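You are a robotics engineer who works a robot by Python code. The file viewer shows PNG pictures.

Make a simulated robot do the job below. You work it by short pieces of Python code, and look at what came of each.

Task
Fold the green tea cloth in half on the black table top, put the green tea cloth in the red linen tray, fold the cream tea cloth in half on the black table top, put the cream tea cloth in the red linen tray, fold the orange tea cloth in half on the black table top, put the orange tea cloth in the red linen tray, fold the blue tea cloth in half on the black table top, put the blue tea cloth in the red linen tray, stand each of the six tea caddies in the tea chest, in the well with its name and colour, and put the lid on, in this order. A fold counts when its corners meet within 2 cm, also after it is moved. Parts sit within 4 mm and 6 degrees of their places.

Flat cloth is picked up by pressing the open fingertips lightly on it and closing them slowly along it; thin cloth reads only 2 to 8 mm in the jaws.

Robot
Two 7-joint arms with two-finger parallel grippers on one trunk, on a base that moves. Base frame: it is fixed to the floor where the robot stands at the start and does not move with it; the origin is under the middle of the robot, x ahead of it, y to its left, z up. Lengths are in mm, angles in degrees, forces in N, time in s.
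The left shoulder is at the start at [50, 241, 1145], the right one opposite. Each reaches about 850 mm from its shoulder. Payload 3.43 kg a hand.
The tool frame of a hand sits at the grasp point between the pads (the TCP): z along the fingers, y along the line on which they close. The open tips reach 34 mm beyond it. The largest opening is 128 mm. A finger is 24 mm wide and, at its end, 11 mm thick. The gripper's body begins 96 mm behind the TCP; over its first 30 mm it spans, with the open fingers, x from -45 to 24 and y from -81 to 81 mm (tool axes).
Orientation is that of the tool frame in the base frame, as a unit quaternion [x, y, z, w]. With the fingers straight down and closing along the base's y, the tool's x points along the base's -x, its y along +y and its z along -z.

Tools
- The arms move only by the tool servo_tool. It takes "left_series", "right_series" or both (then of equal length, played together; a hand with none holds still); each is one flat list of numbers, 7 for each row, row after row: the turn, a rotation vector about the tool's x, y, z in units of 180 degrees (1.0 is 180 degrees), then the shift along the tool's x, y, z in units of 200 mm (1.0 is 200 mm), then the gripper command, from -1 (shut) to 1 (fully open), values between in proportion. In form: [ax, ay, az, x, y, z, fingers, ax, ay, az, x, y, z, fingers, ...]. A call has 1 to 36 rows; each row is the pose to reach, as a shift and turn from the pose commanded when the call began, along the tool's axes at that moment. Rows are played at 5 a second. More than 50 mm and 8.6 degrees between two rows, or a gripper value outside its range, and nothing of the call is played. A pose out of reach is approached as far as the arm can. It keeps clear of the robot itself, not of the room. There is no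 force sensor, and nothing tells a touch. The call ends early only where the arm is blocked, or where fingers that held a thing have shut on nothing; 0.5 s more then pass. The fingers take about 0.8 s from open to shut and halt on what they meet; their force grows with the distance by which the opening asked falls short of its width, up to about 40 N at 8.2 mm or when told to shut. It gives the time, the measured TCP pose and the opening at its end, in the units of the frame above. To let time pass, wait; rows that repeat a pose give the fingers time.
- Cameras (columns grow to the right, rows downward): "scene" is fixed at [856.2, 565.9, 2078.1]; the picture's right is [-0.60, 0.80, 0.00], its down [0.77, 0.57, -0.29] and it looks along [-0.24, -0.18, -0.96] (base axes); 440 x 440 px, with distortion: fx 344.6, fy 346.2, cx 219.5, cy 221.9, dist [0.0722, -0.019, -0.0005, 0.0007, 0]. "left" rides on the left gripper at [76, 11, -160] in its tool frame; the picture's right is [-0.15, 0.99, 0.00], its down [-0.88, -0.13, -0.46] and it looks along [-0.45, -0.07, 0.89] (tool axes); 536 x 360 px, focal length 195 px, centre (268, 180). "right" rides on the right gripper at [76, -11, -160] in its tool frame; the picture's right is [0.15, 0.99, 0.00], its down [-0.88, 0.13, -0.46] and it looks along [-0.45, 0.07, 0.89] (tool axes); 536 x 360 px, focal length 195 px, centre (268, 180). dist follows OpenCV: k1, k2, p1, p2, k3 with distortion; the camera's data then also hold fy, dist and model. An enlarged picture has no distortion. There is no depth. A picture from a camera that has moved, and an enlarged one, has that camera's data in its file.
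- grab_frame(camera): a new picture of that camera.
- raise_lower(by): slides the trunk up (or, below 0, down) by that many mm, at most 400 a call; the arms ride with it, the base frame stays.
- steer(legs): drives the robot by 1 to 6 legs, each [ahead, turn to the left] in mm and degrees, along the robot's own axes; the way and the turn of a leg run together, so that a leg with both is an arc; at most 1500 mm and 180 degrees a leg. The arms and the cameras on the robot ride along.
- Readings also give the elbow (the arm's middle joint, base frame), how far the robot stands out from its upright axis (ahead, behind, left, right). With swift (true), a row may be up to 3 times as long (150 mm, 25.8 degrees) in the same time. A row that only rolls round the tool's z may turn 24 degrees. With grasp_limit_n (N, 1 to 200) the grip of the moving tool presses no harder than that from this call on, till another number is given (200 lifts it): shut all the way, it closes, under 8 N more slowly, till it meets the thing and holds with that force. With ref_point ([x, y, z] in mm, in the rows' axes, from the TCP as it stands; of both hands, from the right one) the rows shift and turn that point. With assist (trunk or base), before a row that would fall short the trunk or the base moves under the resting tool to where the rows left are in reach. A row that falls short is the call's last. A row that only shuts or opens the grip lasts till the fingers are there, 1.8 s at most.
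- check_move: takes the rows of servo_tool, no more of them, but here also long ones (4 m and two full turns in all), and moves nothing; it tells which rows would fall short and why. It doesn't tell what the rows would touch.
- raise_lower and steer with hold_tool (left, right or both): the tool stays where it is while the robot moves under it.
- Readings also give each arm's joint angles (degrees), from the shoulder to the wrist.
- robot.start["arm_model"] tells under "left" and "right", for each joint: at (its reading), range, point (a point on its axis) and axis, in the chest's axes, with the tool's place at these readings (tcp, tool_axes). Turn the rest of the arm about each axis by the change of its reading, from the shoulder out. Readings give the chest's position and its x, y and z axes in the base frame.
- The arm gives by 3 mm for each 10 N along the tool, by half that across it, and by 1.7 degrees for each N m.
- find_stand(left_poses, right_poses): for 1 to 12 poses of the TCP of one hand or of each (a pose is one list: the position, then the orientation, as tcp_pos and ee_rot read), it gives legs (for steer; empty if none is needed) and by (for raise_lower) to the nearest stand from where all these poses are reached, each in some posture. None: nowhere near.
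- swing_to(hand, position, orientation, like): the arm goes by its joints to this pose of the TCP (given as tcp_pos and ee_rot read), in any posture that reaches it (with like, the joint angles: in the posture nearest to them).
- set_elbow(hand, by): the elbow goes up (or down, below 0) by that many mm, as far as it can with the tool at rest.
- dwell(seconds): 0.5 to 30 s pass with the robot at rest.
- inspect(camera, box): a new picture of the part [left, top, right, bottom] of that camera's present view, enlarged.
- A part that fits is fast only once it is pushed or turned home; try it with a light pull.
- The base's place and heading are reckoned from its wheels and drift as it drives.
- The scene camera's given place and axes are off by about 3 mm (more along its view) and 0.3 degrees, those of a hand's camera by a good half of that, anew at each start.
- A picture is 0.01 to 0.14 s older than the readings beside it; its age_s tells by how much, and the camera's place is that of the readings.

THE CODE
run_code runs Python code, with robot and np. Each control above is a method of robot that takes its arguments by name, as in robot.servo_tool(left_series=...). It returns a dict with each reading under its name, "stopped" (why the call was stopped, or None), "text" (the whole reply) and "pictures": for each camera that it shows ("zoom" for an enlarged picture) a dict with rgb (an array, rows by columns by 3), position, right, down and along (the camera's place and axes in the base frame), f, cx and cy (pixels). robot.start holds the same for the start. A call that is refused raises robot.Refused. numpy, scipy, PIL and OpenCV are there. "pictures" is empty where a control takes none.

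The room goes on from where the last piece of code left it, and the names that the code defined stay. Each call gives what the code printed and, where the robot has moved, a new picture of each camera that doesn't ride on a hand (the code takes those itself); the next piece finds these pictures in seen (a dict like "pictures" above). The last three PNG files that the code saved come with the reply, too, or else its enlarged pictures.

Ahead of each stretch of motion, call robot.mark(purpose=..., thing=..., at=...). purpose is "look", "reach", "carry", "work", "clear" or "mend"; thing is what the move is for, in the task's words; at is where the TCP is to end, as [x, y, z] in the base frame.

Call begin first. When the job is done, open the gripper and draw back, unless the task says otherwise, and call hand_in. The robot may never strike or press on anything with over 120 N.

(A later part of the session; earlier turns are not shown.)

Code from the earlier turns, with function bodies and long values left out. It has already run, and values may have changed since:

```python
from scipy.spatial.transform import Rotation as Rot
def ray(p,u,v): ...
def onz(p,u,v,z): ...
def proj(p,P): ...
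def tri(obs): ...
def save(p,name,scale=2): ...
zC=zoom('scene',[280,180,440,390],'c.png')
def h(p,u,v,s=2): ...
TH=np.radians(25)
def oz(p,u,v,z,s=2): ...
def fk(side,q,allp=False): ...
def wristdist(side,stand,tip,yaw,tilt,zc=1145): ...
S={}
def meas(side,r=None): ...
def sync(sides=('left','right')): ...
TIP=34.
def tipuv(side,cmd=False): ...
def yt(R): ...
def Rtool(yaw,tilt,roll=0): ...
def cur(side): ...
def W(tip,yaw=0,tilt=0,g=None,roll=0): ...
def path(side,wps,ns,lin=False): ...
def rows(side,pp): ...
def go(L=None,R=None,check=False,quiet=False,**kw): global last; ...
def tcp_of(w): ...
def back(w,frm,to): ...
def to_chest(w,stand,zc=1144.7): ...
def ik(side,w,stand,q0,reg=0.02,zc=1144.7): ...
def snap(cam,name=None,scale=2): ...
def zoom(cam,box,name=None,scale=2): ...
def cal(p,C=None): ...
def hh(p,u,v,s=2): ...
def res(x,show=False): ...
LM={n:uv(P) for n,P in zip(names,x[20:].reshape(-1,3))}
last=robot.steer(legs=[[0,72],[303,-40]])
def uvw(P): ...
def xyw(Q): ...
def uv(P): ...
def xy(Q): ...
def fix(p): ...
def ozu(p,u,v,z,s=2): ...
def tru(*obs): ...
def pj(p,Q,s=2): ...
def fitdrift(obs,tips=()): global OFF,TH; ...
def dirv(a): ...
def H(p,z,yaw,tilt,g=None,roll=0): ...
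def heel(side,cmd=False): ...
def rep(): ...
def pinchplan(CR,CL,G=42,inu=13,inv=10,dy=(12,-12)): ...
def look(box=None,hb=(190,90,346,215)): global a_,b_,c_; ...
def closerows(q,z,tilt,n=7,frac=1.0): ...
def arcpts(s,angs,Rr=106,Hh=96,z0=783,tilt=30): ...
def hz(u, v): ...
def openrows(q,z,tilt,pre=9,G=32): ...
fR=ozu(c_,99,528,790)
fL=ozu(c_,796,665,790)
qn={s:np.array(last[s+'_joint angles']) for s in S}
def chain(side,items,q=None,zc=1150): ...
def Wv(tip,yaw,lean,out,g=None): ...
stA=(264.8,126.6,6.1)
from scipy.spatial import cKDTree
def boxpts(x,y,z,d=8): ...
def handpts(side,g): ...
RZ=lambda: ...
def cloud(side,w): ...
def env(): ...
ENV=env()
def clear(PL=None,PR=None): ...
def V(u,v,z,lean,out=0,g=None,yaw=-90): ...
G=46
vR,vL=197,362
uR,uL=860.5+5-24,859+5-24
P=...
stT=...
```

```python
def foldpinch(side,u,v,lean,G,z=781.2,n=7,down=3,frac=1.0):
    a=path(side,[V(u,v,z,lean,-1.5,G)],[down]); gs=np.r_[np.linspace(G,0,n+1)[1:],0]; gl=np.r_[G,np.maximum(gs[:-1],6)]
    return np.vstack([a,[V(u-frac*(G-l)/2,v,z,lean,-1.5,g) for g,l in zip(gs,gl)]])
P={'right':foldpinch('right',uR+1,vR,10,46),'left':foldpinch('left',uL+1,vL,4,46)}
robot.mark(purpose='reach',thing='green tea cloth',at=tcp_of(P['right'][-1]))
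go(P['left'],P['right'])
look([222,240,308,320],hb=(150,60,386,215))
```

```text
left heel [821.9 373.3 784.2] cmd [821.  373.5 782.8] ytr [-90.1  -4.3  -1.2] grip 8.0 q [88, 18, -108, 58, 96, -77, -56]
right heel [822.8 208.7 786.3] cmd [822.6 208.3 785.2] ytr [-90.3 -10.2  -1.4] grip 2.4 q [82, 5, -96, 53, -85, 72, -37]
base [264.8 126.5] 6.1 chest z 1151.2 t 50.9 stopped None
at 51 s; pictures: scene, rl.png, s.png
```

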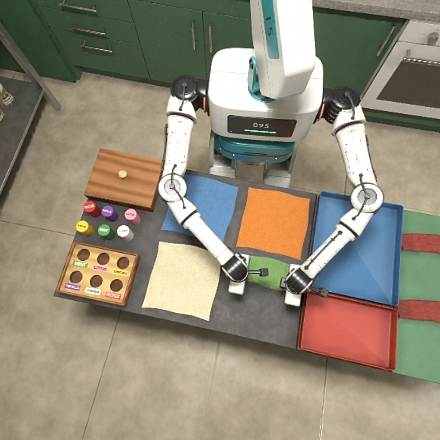

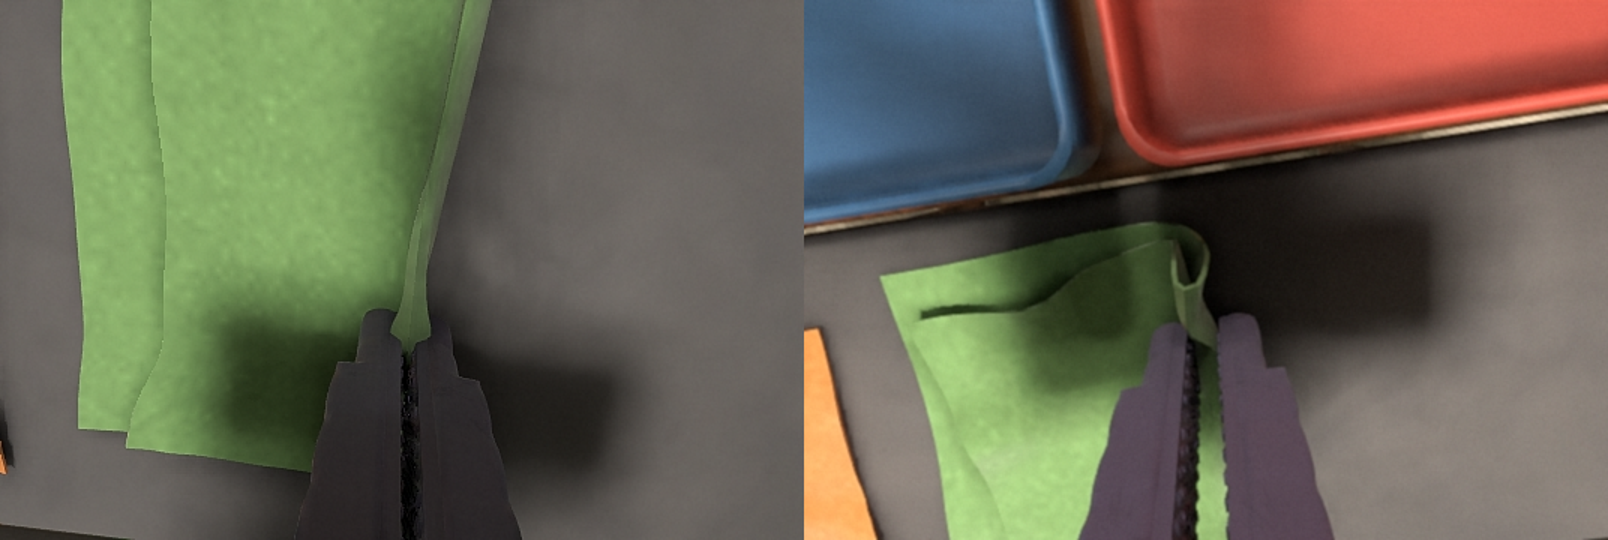

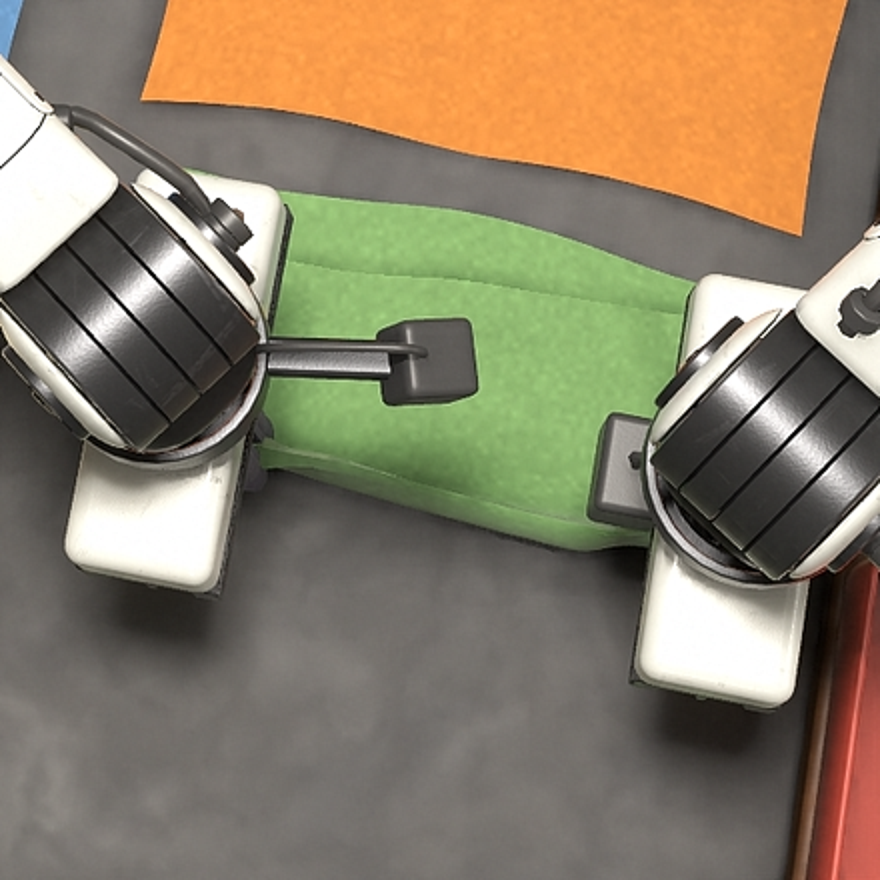

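```python
def base():
    x,y,hd=last['robot x, y, heading']; return np.r_[uv([x,y,0])[:2],hd-np.degrees(TH)]
stT=np.r_[base()[:2],23.]
wR=back(V(915,480,945,18,30,0),stT,base()); wL=back(V(915,645,945,9,30,0),stT,base()); print(wR,wL)
P={'right':path('right',[V(818,197,830,10,0,0),V(830,200,900,11,5,0),wR],[3,3,6]),'left':path('left',[V(816,362,830,4,0,0),V(830,365,900,4,5,0),wL],[3,3,6])}
clear(P['left'],P['right']); go(P['left'],P['right'],check=True)
print([round(np.linalg.norm(a[:3]-b[:3])) for a,b in zip(P['left'],P['right'])])
```

```text
[989.8 275.2 948.6 -97.7 -15.5  31.3   0. ] [1037.9  433.1  946.8 -102.4   -7.8   30.3    0. ]
min hand-hand, left-room, right-room, lowest z: [ 44.8  45.5 178.3 794.9] rows [ 0  0 11  0]
left 12 rows, max step [52.7  7.1]
right 12 rows, max step [41.9  7. ]
left hand would fall short: row 12 (row 12: the arm is stretched; short by 7.0 mm and 1.0 degrees; no clear posture reaches the last pose from here; it does with the base 100.0 mm ahead and 0.0 to the left; it does with the tool turned by [23.0, -18.0, 8.0] degrees about the base axes; with assist the robot looks for a place from which the rows are in reach)
[165, 165, 165, 165, 165, 165, 165, 164, 164, 163, 164, 165]
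at 51 s; pictures: scene
```

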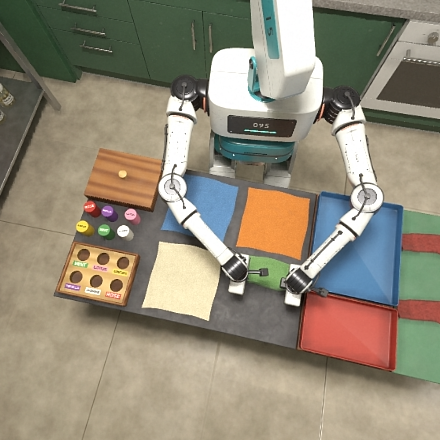

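```python
wR=back(V(870,470,945,18,32,0),stT,base()); wL=back(V(870,635,945,9,32,0),stT,base())
P={'right':path('right',[V(818,197,830,10,0,0),V(830,200,900,11,5,0),wR],[3,3,6]),'left':path('left',[V(816,362,830,4,0,0),V(830,365,900,4,5,0),wL],[3,3,6])}
go(P['left'],P['right'],check=True)
robot.mark(purpose='carry',thing='green tea cloth',at=tcp_of(P['right'][-1]))
go(P['left'],P['right'])
look([210,255,330,360],hb=(100,0,436,225))
```

```text
left 12 rows, max step [41.8  7.5]
right 12 rows, max step [32.3  7.4]
every row is in reach
left heel [994.3 447.4 948.9] cmd [994.3 447.8 948.3] ytr [-102.2   -7.7   32.3] grip 2.8 q [96, 26, -100, 53, 86, -57, -80]
right heel [945.2 290.3 952. ] cmd [945.2 289.8 951.6] ytr [-97.3 -15.3  33.2] grip 2.4 q [97, -7, -100, 51, -107, 63, -8]
base [264.7 126.6] 6.1 chest z 1151.2 t 53.8 stopped None
at 54 s; pictures: scene, rl.png, s.png
```

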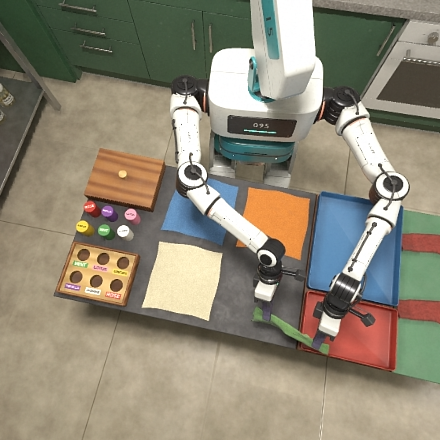

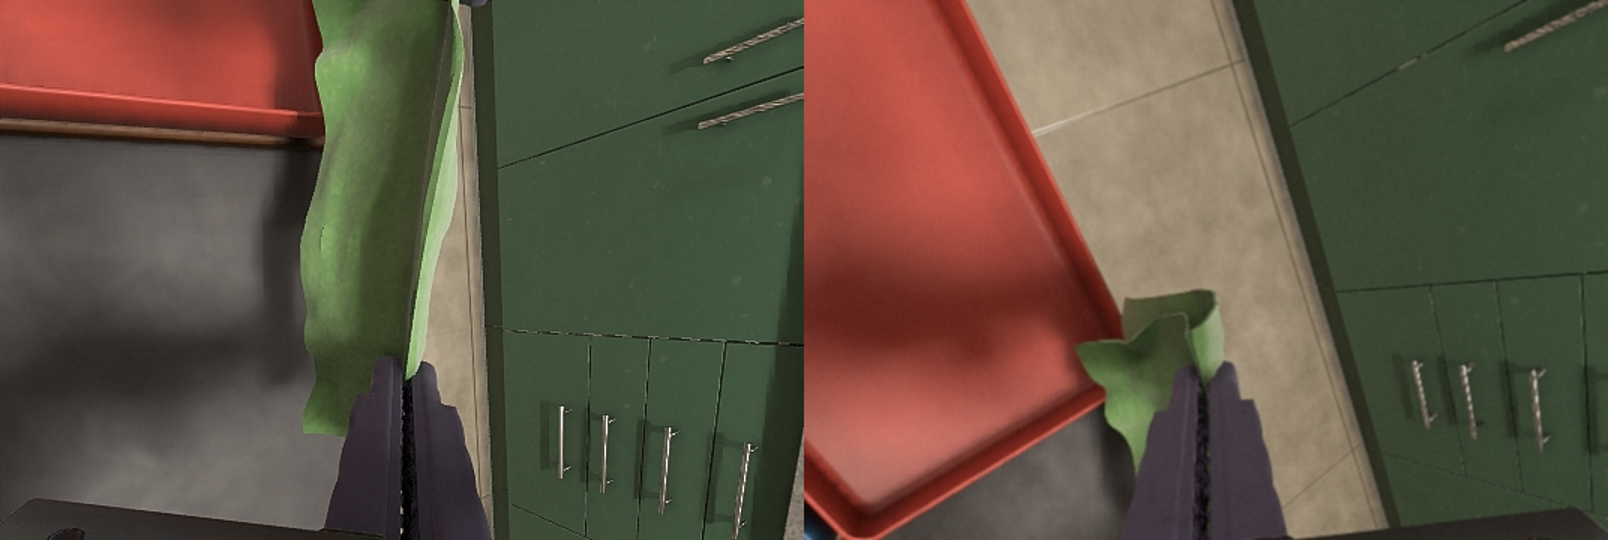

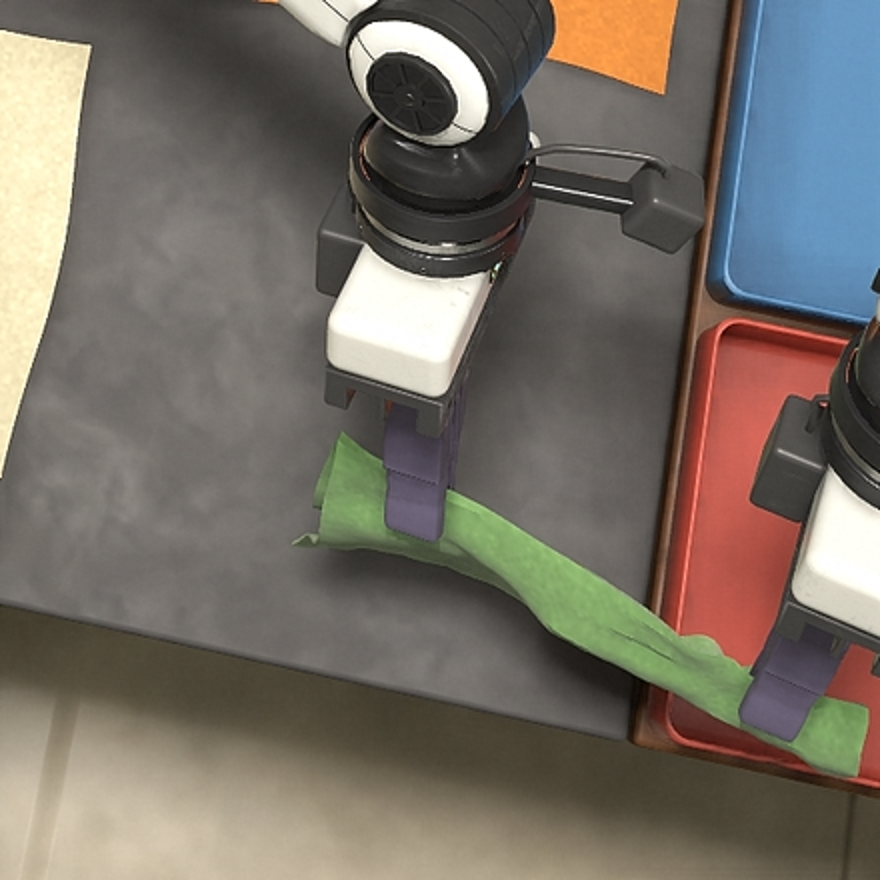

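```python
robot.mark(purpose='carry',thing='green tea cloth',at=tcp_of(V(870,470,945,18,32,0)))
def turn(a):
    global last
    last=robot.steer(legs=[[0,float(a)]]); sync(); rep()
turn(17)
pl5=snap('left','a.png'); pr5=snap('right','b.png'); c_=zoom('scene',[290,270,410,380],'c.png')
```

```text
left heel [903.2 604.3 948.6] cmd [903.2 604.3 948.6] ytr [-88.9  -7.7  32.4] grip 2.8 q [97, 26, -100, 54, 86, -57, -79]
right heel [891.5 440.5 951.8] cmd [891.5 440.5 951.8] ytr [-84.2 -15.2  33.2] grip 2.4 q [97, -7, -100, 51, -107, 63, -8]
base [261.6 131.4] 19.1 chest z 1151.2 t 58.9 stopped stopped in leg 1: the robot was blocked (the scanner: something stands in the base's way); the commanded pose is now the measured one
at 59 s; pictures: scene, a.png, b.png, c.png
```

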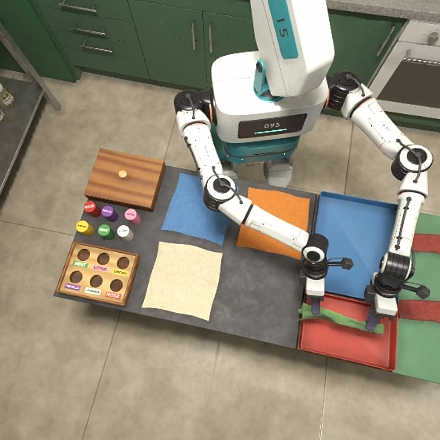

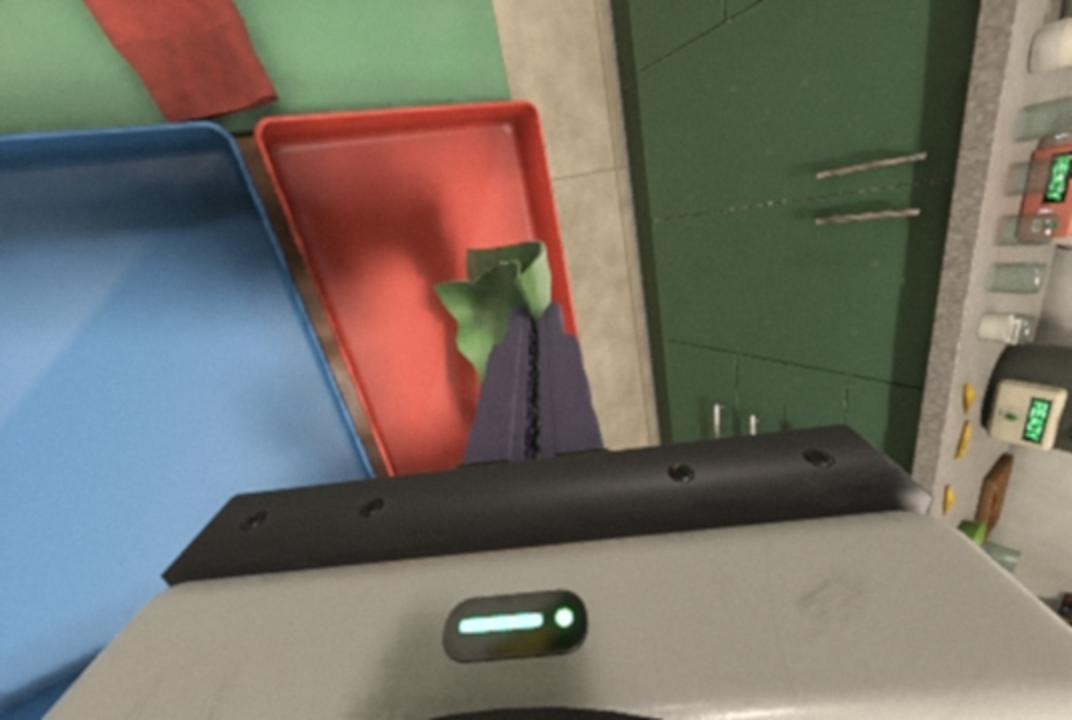

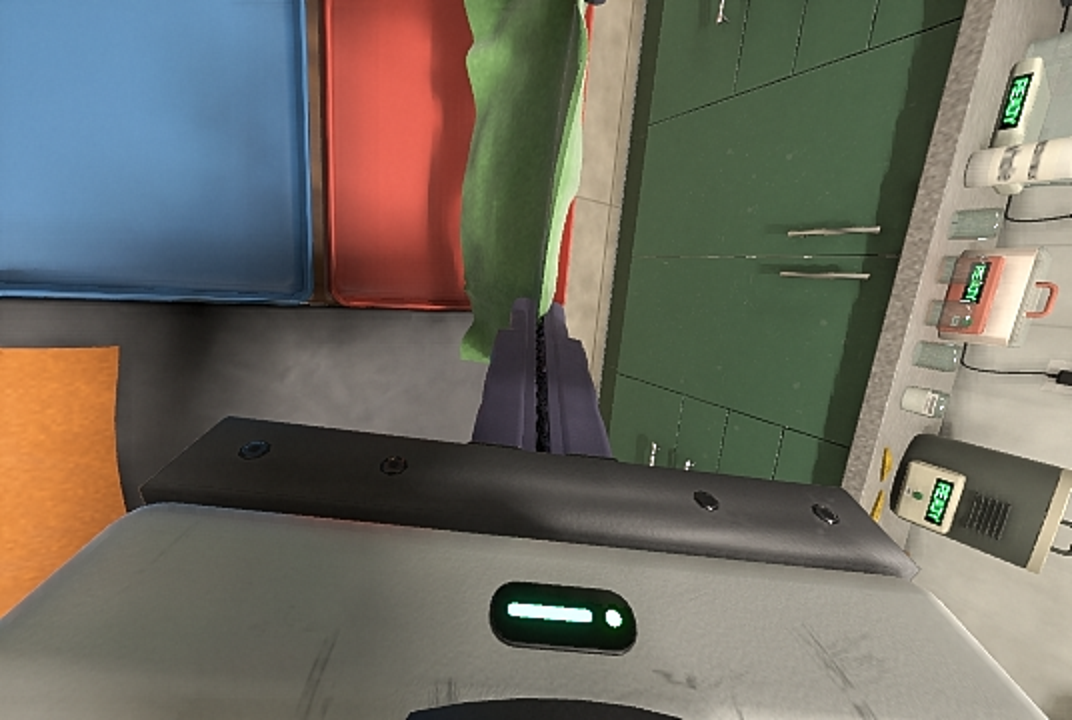

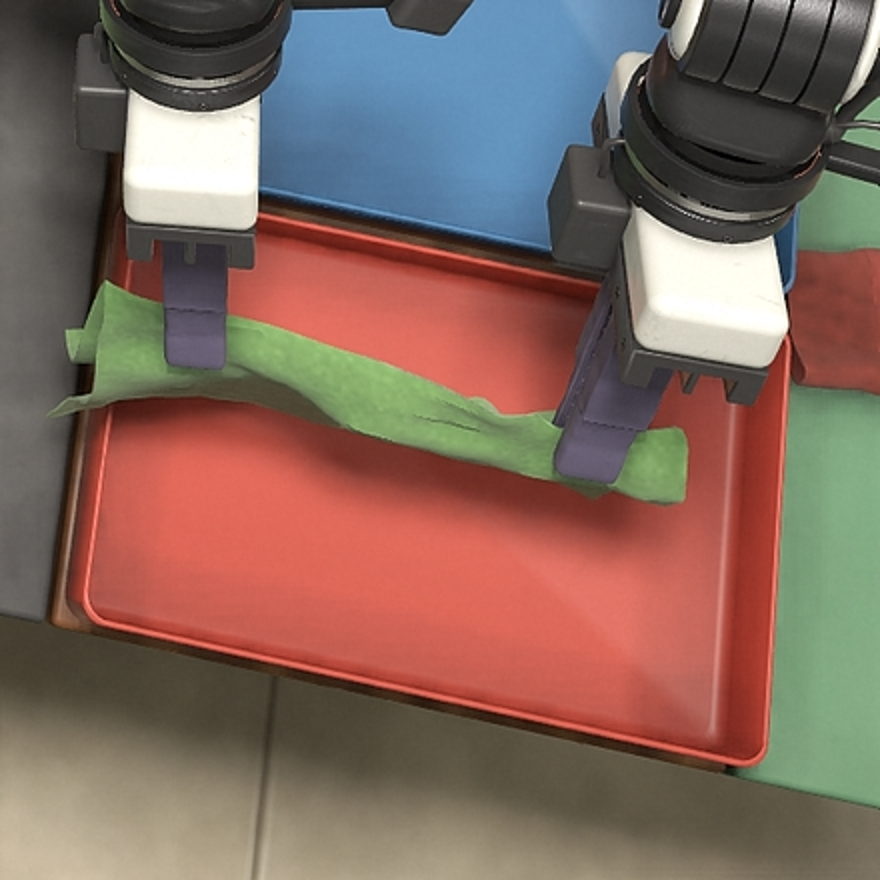

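```python
LM['tFL']=ozu(zC,684,789,824); LM['tNL']=ozu(zC,699,545,824); LM['tNR']=ozu(zC,334,470,824); LM['tFR']=ozu(zC,302,708,824)
print([LM[k] for k in ('tFL','tNL','tNR','tFR')], ozu(c_,761,757,824), ozu(c_,90,618,824))
print('seen',ozu(pl5,532,104,824),ozu(pl5,260,123,824),ozu(pr5,337,302,824),ozu(pr5,119,347,784),LM['oBR'])
fitdrift([(pl5,532,104,LM['tFL']),(pl5,260,123,LM['tNL']),(pr5,337,302,LM['tNR']),(pr5,119,347,LM['oBR']-[0,0,1.5])],
         [(c_,194,366,'right',[0,12,33]),(c_,585,479,'left',[0,12,33])])
rep()
print('near-layer right corner',tru((c_,66,330),(pr5,461,358)))
print('far-layer left corner',tru((c_,669,505),(pl5,468,249)),'near-layer left',[ozu(pl5,435,286,z) for z in (845,855,865)],[ozu(pl5,468,249,z) for z in (830,840,850)])
print('far-layer right',[ozu(c_,47,414,z) for z in (830,845)])
print('floor',tru((pl5,512,123),(c_,714,738)))
```

```text
[array([1010.,  724.,  824.]), array([818.7, 725.3, 824. ]), array([818.7, 422.5, 824. ]), array([1011.3,  421.4,  824. ])] [1009.   725.4  824. ] [1011.7  423.7  824. ]
seen [1005.4  728.   824. ] [816.9 728.  824. ] [815.6 425.  824. ] [701.  389.5 784. ] [702.8 387.7 785.1]
drift [0.89, -0.34, 0.27] 
 [[ 0.7 -0.4  0.4]
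 [-1.8  0.2  0. ]
 [ 0.8  0.5  0.1]
 [-0.2  0.6 -0.1]
 [ 0.1  0.8  0.2]
 [-0.6  0.2  0.1]]
left heel [906.3 601.  948.6] cmd [906.3 601.  948.6] ytr [-89.2  -7.7  32.4] grip 2.8 q [97, 26, -100, 54, 86, -57, -79]
right heel [893.8 437.2 951.8] cmd [893.8 437.2 951.8] ytr [-84.4 -15.2  33.2] grip 2.4 q [97, -7, -100, 51, -107, 63, -8]
base [262.5 131.1] 18.8 chest z 1151.2 t 58.9 stopped stopped in leg 1: the robot was blocked (the scanner: something stands in the base's way); the commanded pose is now the measured one
near-layer right corner (array([891.5, 388.1, 864.3]), [0.29064842477937786, 0.29064842477958025])
far-layer left corner (array([907.6, 639.8, 894.2]), [10.943798327910413, 10.943798327910443]) near-layer left [array([886.8, 611.2, 845. ]), array([884.1, 612.3, 855. ]), array([881.4, 613.4, 865. ])] [array([923.8, 629.7, 830. ]), array([920. , 630.1, 840. ]), array([916.1, 630.5, 850. ])]
far-layer right [array([927.2, 391. , 830. ]), array([928.3, 388.1, 845. ])]
floor (array([1005.3,  718.8,  793.4]), [0.907134682776315, 0.907134682776303])
at 59 s; pictures: none, as the robot has not moved
```

```python
vr,vl=484,649
P={'right':path('right',[V(935,472,925,25,44,0),V(960,vr,886,30,51,0),V(942,vr,866,29,49,0),V(918,vr,852,27,46,0)],[3,3,2,2]),
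   'left':path('left',[V(942,636,928,7,44,0),V(968,vl,890,6,51,0),V(948,vl,870,6,49,0),V(923,vl,856,5,46,0)],[3,3,2,2])}
clear(P['left'],P['right']); go(P['left'],P['right'],check=True)
```

```text
min hand-hand, left-room, right-room, lowest z: [ 61.6  68.8  47.3 844.8] rows [0 9 9 9]
left 10 rows, max step [23.2  4.8]
right 10 rows, max step [23.3  6.2]
every row is in reach
at 59 s; pictures: scene
```

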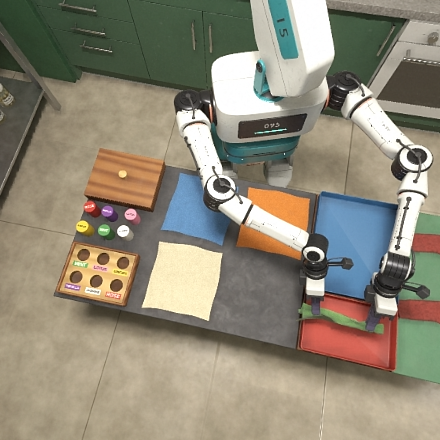

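```python
P={'right':path('right',[V(930,480,932,25,44,0),V(960,vr,886,30,51,0),V(942,vr,866,29,49,0),V(918,vr,852,27,46,0)],[3,3,2,2]),
   'left':path('left',[V(938,644,935,7,44,0),V(968,vl,890,6,51,0),V(948,vl,870,6,49,0),V(923,vl,856,5,46,0)],[3,3,2,2])}
robot.mark(purpose='carry',thing='green tea cloth',at=tcp_of(P['right'][-1]))
go(P['left'],P['right'])
look([295,280,405,380],hb=(130,20,406,225))
```

```text
left heel [922.2 659.7 857.6] cmd [922.3 660.5 857.7] ytr [-86.2  -3.5  46.4] grip 2.8 q [82, 33, -97, 51, 82, -31, -82]
right heel [913.4 495.3 861.1] cmd [914.2 494.2 860.8] ytr [-69.8 -18.4  49.3] grip 2.4 q [83, -12, -110, 42, -130, 39, 2]
base [262.6 131.1] 18.8 chest z 1151.0 t 61.5 stopped None
at 61 s; pictures: scene, rl.png, s.png
```

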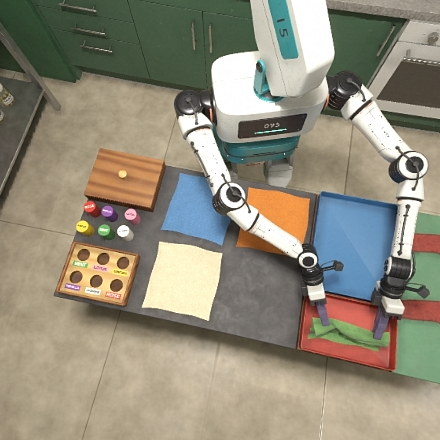

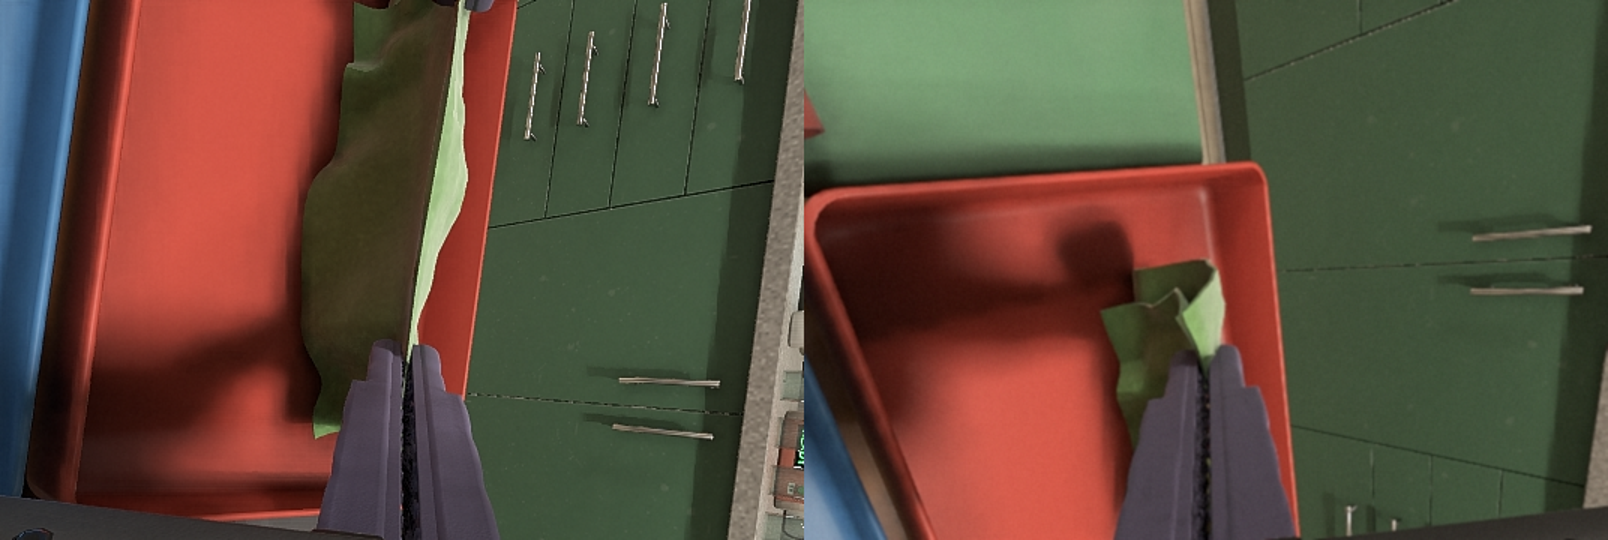

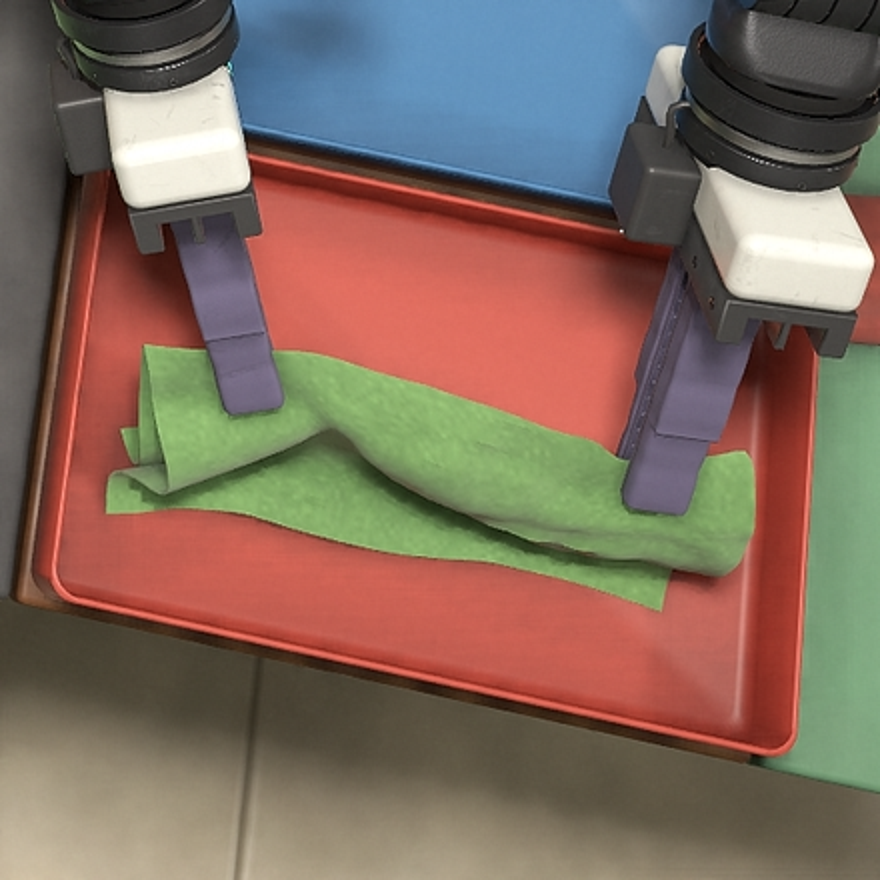

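```python
print('near R',tru((c_,121,429),hz(315,438)))
print('near L',[ozu(*hz(1101,310),z) for z in (788,795,805)],'far L',ozu(c_,663,610,789),'far R',ozu(c_,106,513,789))
print('edge',[ozu(*hz(u,v),789) for u,v in [(302,320),(310,185),(333,160),(345,66),(355,3)]])
zr=zoom('right',[180,0,320,200],'a.png'); zl=zoom('left',[200,100,310,200],'b.png')
```

```text
near R (array([938.3, 449.7, 786.5]), [0.12216847848066595, 0.12216847848061627])
near L [array([924.5, 672.3, 788. ]), array([920. , 673.5, 795. ]), array([913.5, 675.1, 805. ])] far L [965.3 685.4 789. ] far R [974.4 447.1 789. ]
edge [array([918.2, 507.2, 789. ]), array([912.5, 571.4, 789. ]), array([924.3, 589.2, 789. ]), array([924. , 636.5, 789. ]), array([925.1, 669. , 789. ])]
at 61 s; pictures: a.png, b.png
```

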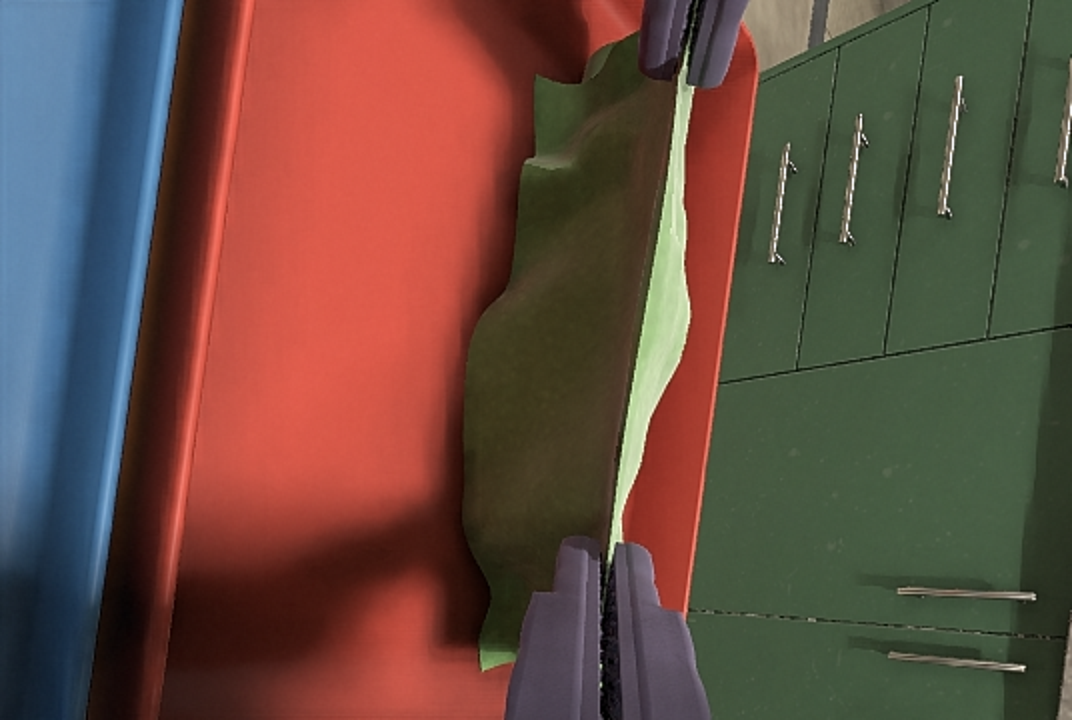

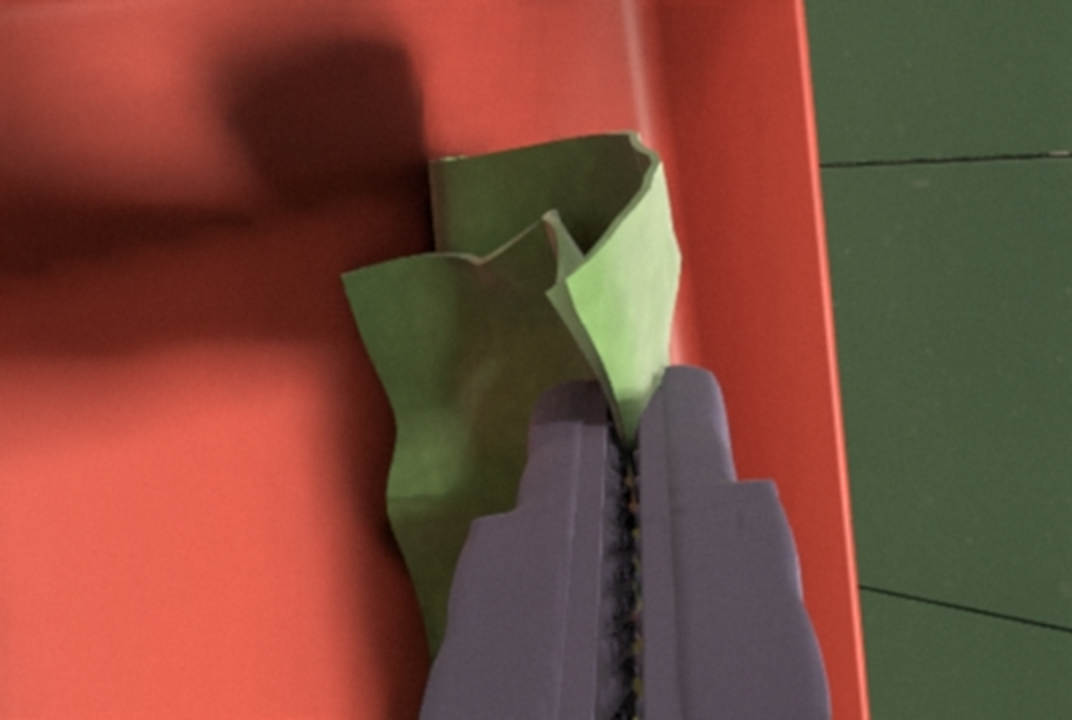

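```python
print('corner',tru((zl,342,275),(zr,536,74)))
print('kink',tru((zl,482,262),(zr,583,82)),tru((zl,553,212),(zr,612,42)))
print('edge pt',tru((zl,388,497),(zr,526,160)))
print('fold end',tru((zl,560,285),(c_,748,452)))
```

```text
corner (array([925.7, 671.6, 786.6]), [0.6246292213951624, 0.624629221395298])
kink (array([940. , 670.6, 802.4]), [3.1058473157200215, 3.105847315720172]) (array([941. , 678.5, 817.8]), [5.89821454025511, 5.898214540254997])
edge pt (array([919.8, 632.9, 794.7]), [0.6388054418757884, 0.6388054418755047])
fold end (array([900.1, 678.9, 873.1]), [1.2687820135886538, 1.268782013588769])
at 61 s; pictures: none, as the robot has not moved
```

```python
P={'right':path('right',[V(890,vr,846,25,48,0)],[3]),'left':path('left',[V(892,vl,851,5,50,0)],[3])}
clear(P['left'],P['right'])
go(P['left'],P['right'])
zr=zoom('right',[180,0,320,200],'a.png'); zl=zoom('left',[200,100,310,200],'b.png'); c_=zoom('scene',[295,280,405,380],'c.png')
```

```text
min hand-hand, left-room, right-room, lowest z: [ 91.4  51.3  43.1 838.5] rows [2 2 2 2]
left heel [892.2 659.9 852.7] cmd [891.2 660.5 852.6] ytr [-86.5  -3.2  50.1] grip 2.8 q [81, 41, -99, 65, 70, -25, -68]
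right heel [886.1 495.  854.2] cmd [886.4 494.4 854.1] ytr [-70.5 -16.7  51. ] grip 2.4 q [84, -12, -112, 50, -138, 45, 12]
base [262.6 131.1] 18.8 chest z 1151.0 t 62.5 stopped None
at 62 s; pictures: scene, a.png, b.png, c.png
```

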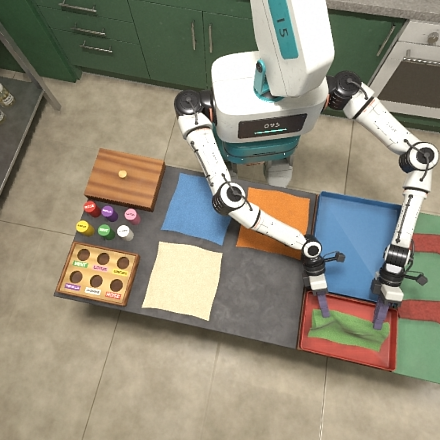

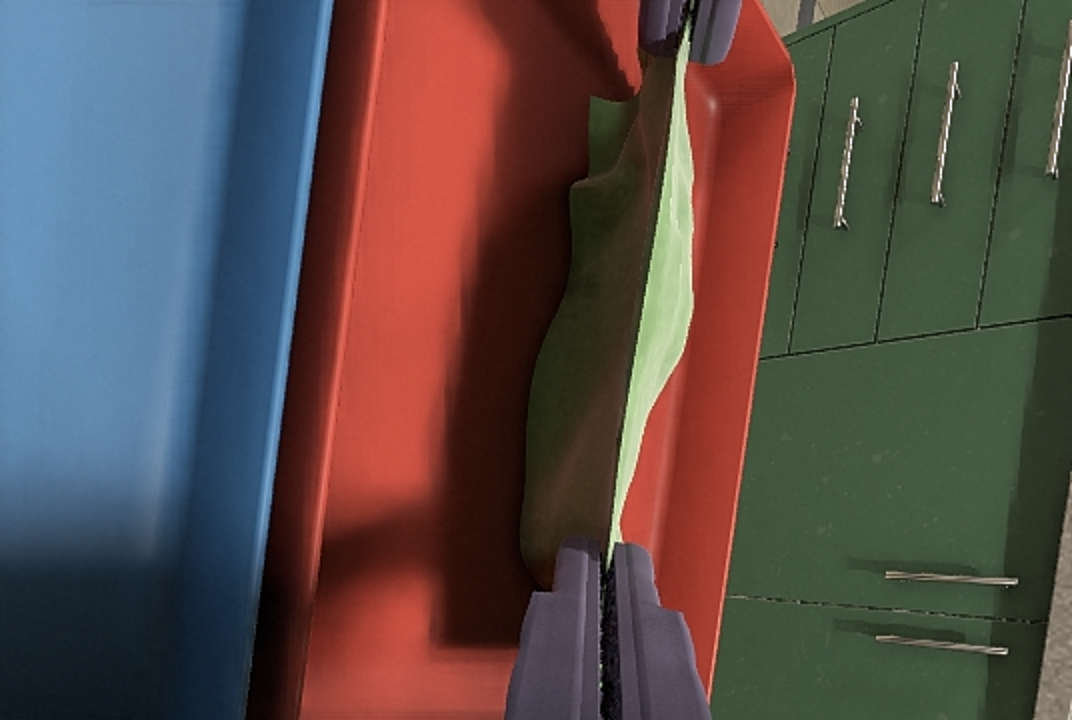

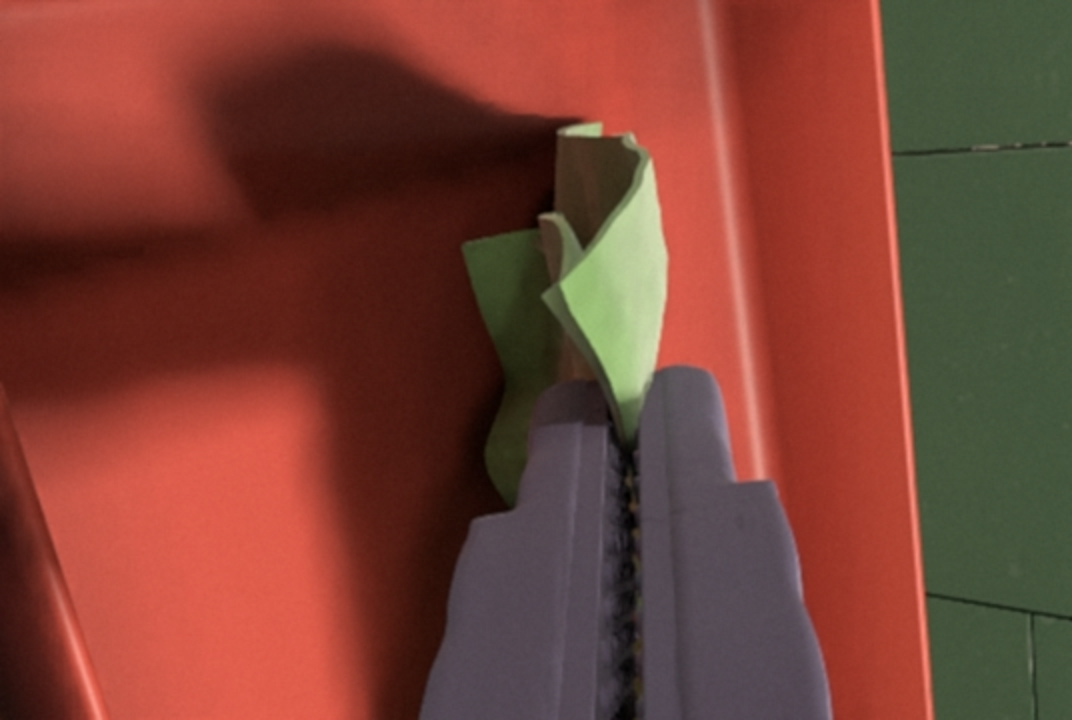

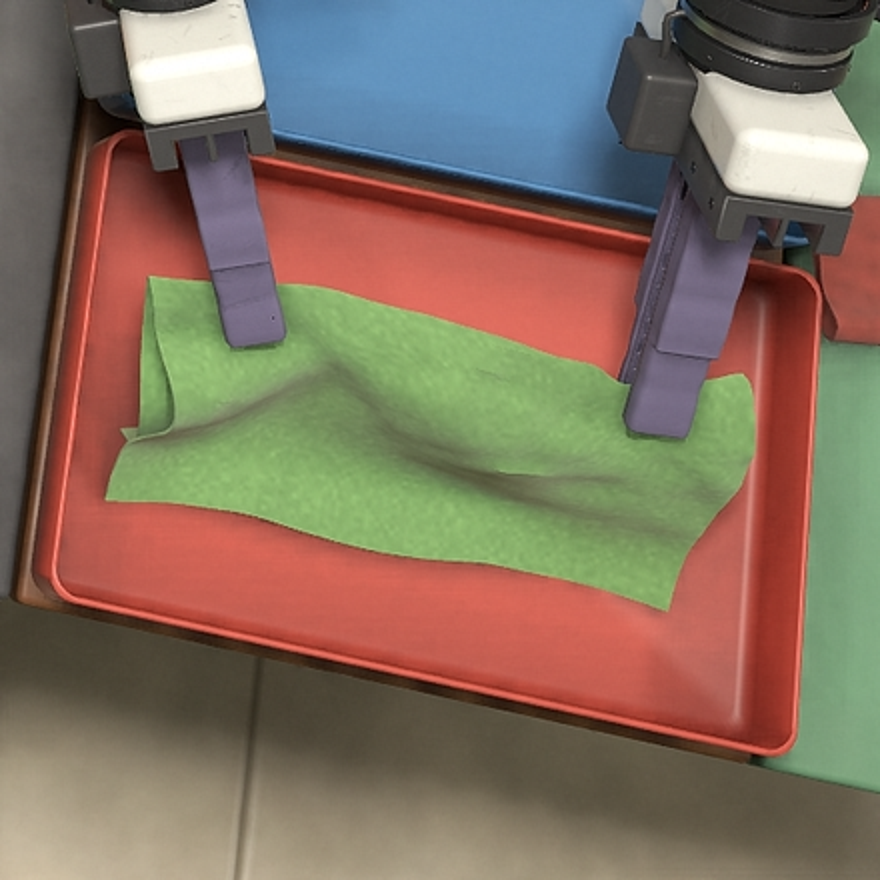

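```python
P={'right':path('right',[V(912,vr,866,27,50,0),V(940,vr,872,30,51,0),V(955,vr,868,32,52,0),V(955,vr,851,32,52,0),V(922,vr,847,28,50,0)],[2,2,1,2,3]),
   'left':path('left',[V(915,vl,870,5,50,0),V(948,vl,876,6,51,0),V(966,vl,873,7,52,0),V(966,vl,855,7,52,0),V(926,vl,851,5,50,0)],[2,2,1,2,3])}
clear(P['left'],P['right']); go(P['left'],P['right'],check=True)
robot.mark(purpose='mend',thing='green tea cloth',at=tcp_of(P['right'][-1]))
go(P['left'],P['right'])
zr=zoom('right',[180,0,320,200],'a.png'); zl=zoom('left',[200,100,310,200],'b.png'); c_=zoom('scene',[295,280,405,380],'c.png')
```

```text
min hand-hand, left-room, right-room, lowest z: [ 94.3  54.   41.1 839.6] rows [0 6 8 9]
left 10 rows, max step [19.5  1.4]
right 10 rows, max step [16.5  2.2]
every row is in reach
left heel [925.8 659.1 853.2] cmd [925.2 660.5 852.6] ytr [-86.2  -3.1  50.2] grip 2.8 q [81, 34, -100, 53, 80, -24, -78]
right heel [917.3 494.5 855.9] cmd [917.9 494.2 855.9] ytr [-67.8 -17.4  53.7] grip 2.4 q [82, -12, -112, 44, -139, 38, 8]
base [262.5 131.1] 18.8 chest z 1151.0 t 65.0 stopped None
at 65 s; pictures: scene, a.png, b.png, c.png
```

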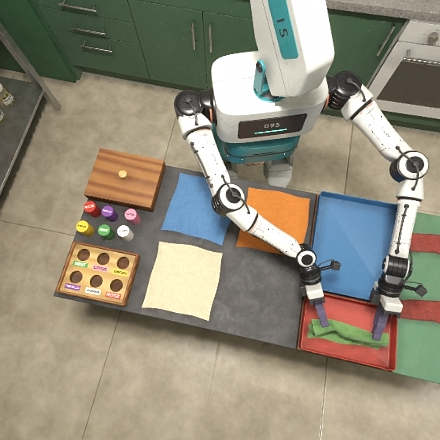

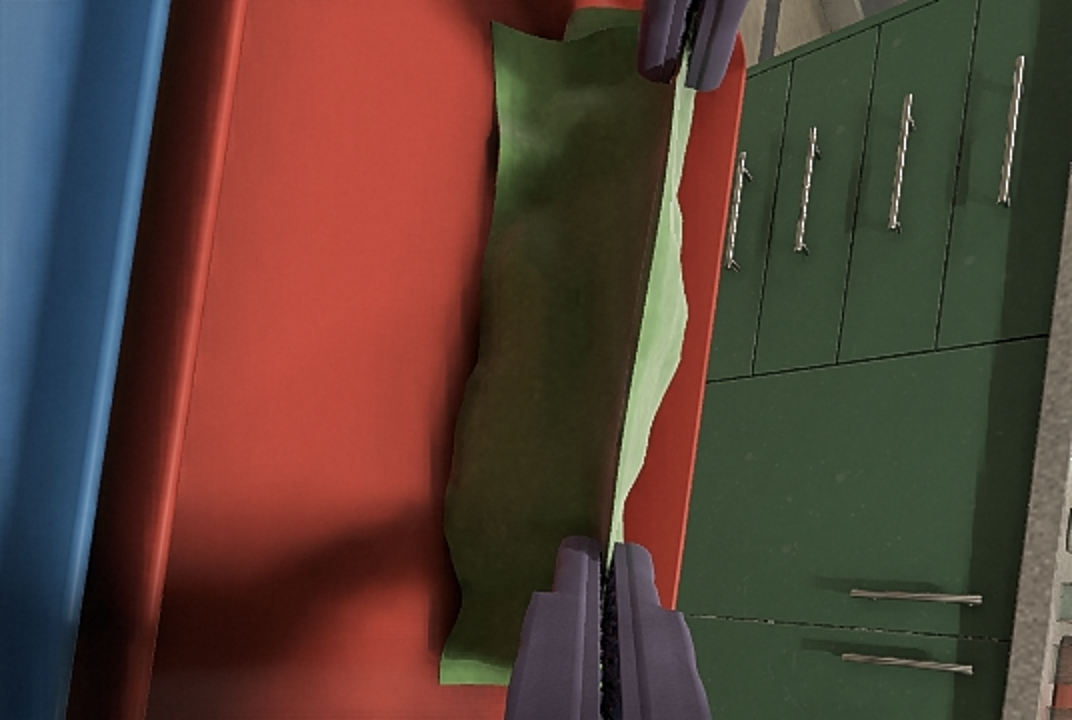

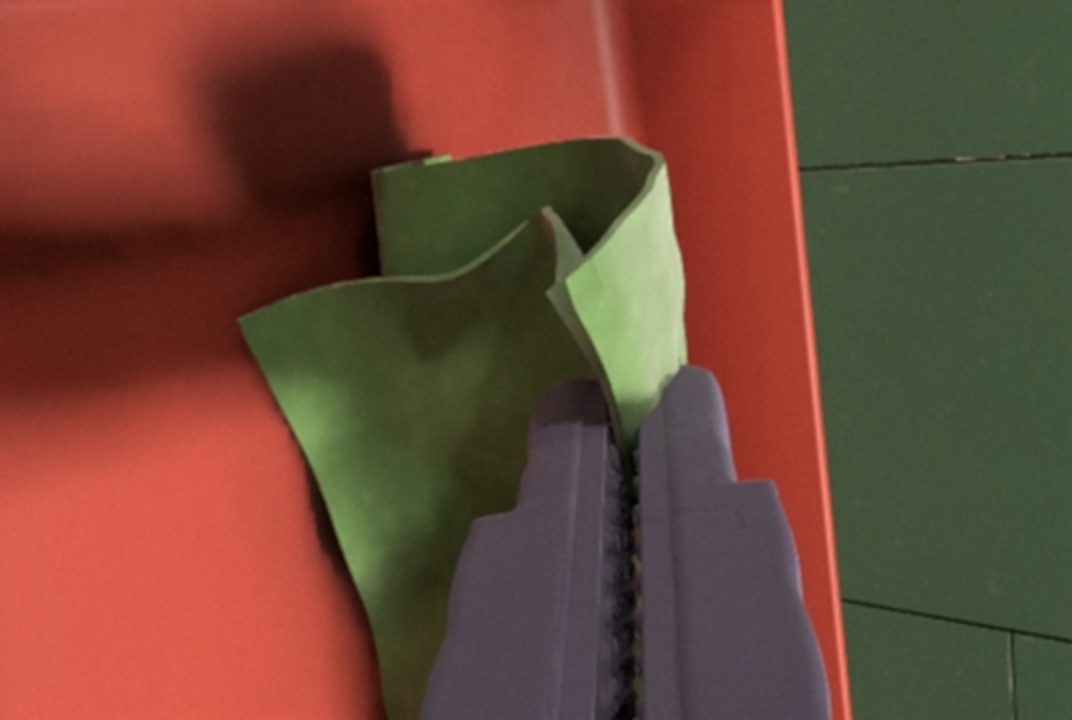

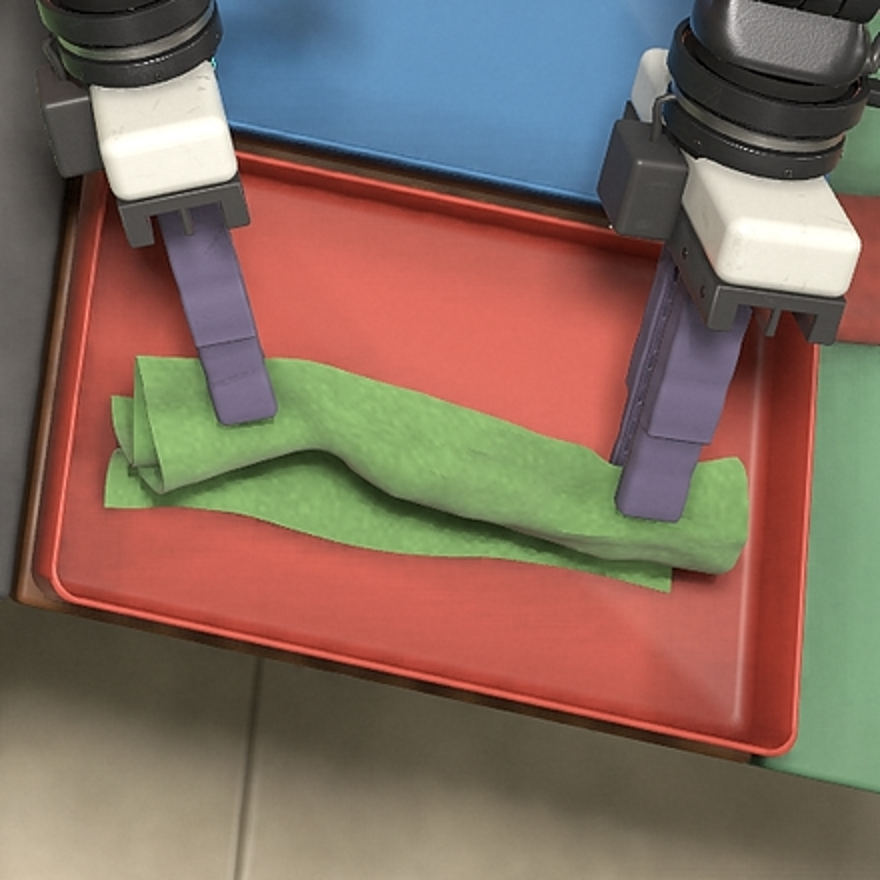

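```python
print('near L',tru((zl,238,320),(zr,492,21)),'near R',tru((c_,112,396),(zr,441,684)),'far',ozu(c_,104,507,788),ozu(c_,671,592,788))
P={'right':path('right',[V(940,482,895,30,52,0),V(968,480,915,35,56,0),V(980,480,900,36,58,0),V(980,480,874,36,58,0)],[2,2,2,2]),
   'left':path('left',[V(947,647,899,6,52,0),V(980,645,920,9,56,0),V(992,645,905,11,58,0),V(992,645,879,11,58,0)],[2,2,2,2])}
clear(P['left'],P['right']); go(P['left'],P['right'],check=True)
```

```text
near L (array([908.1, 669.6, 786.3]), [0.4280732782312005, 0.4280732782314678]) near R (array([925.3, 444.1, 786.5]), [0.1415841664511806, 0.14158416645137378]) far [972.1 446.1 788. ] [957.2 688.7 788. ]
min hand-hand, left-room, right-room, lowest z: [ 98.2  51.5  53.1 866.8] rows [5 7 7 7]
left 8 rows, max step [29.1  2.6]
right 8 rows, max step [28.9  3.3]
every row is in reach
at 65 s; pictures: scene
```

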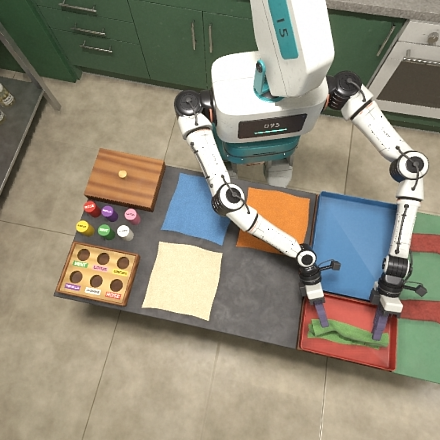

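```python
robot.mark(purpose='mend',thing='green tea cloth',at=tcp_of(P['right'][-1]))
go(P['left'],P['right'])
zr=zoom('right',[170,0,320,200],'a.png'); zl=zoom('left',[190,100,310,200],'b.png'); c_=zoom('scene',[295,280,405,380],'c.png')
```

```text
left heel [990.3 653.5 883. ] cmd [990.1 656.3 882.4] ytr [-80.9  -5.7  58.3] grip 2.8 q [80, 20, -98, 36, 70, -19, -69]
right heel [974.2 490.3 884.6] cmd [974.3 489.3 884.3] ytr [-58.4 -18.1  63.2] grip 2.4 q [80, -9, -110, 35, -148, 22, 6]
base [262.5 131.1] 18.8 chest z 1151.1 t 67.3 stopped None
at 67 s; pictures: scene, a.png, b.png, c.png
```

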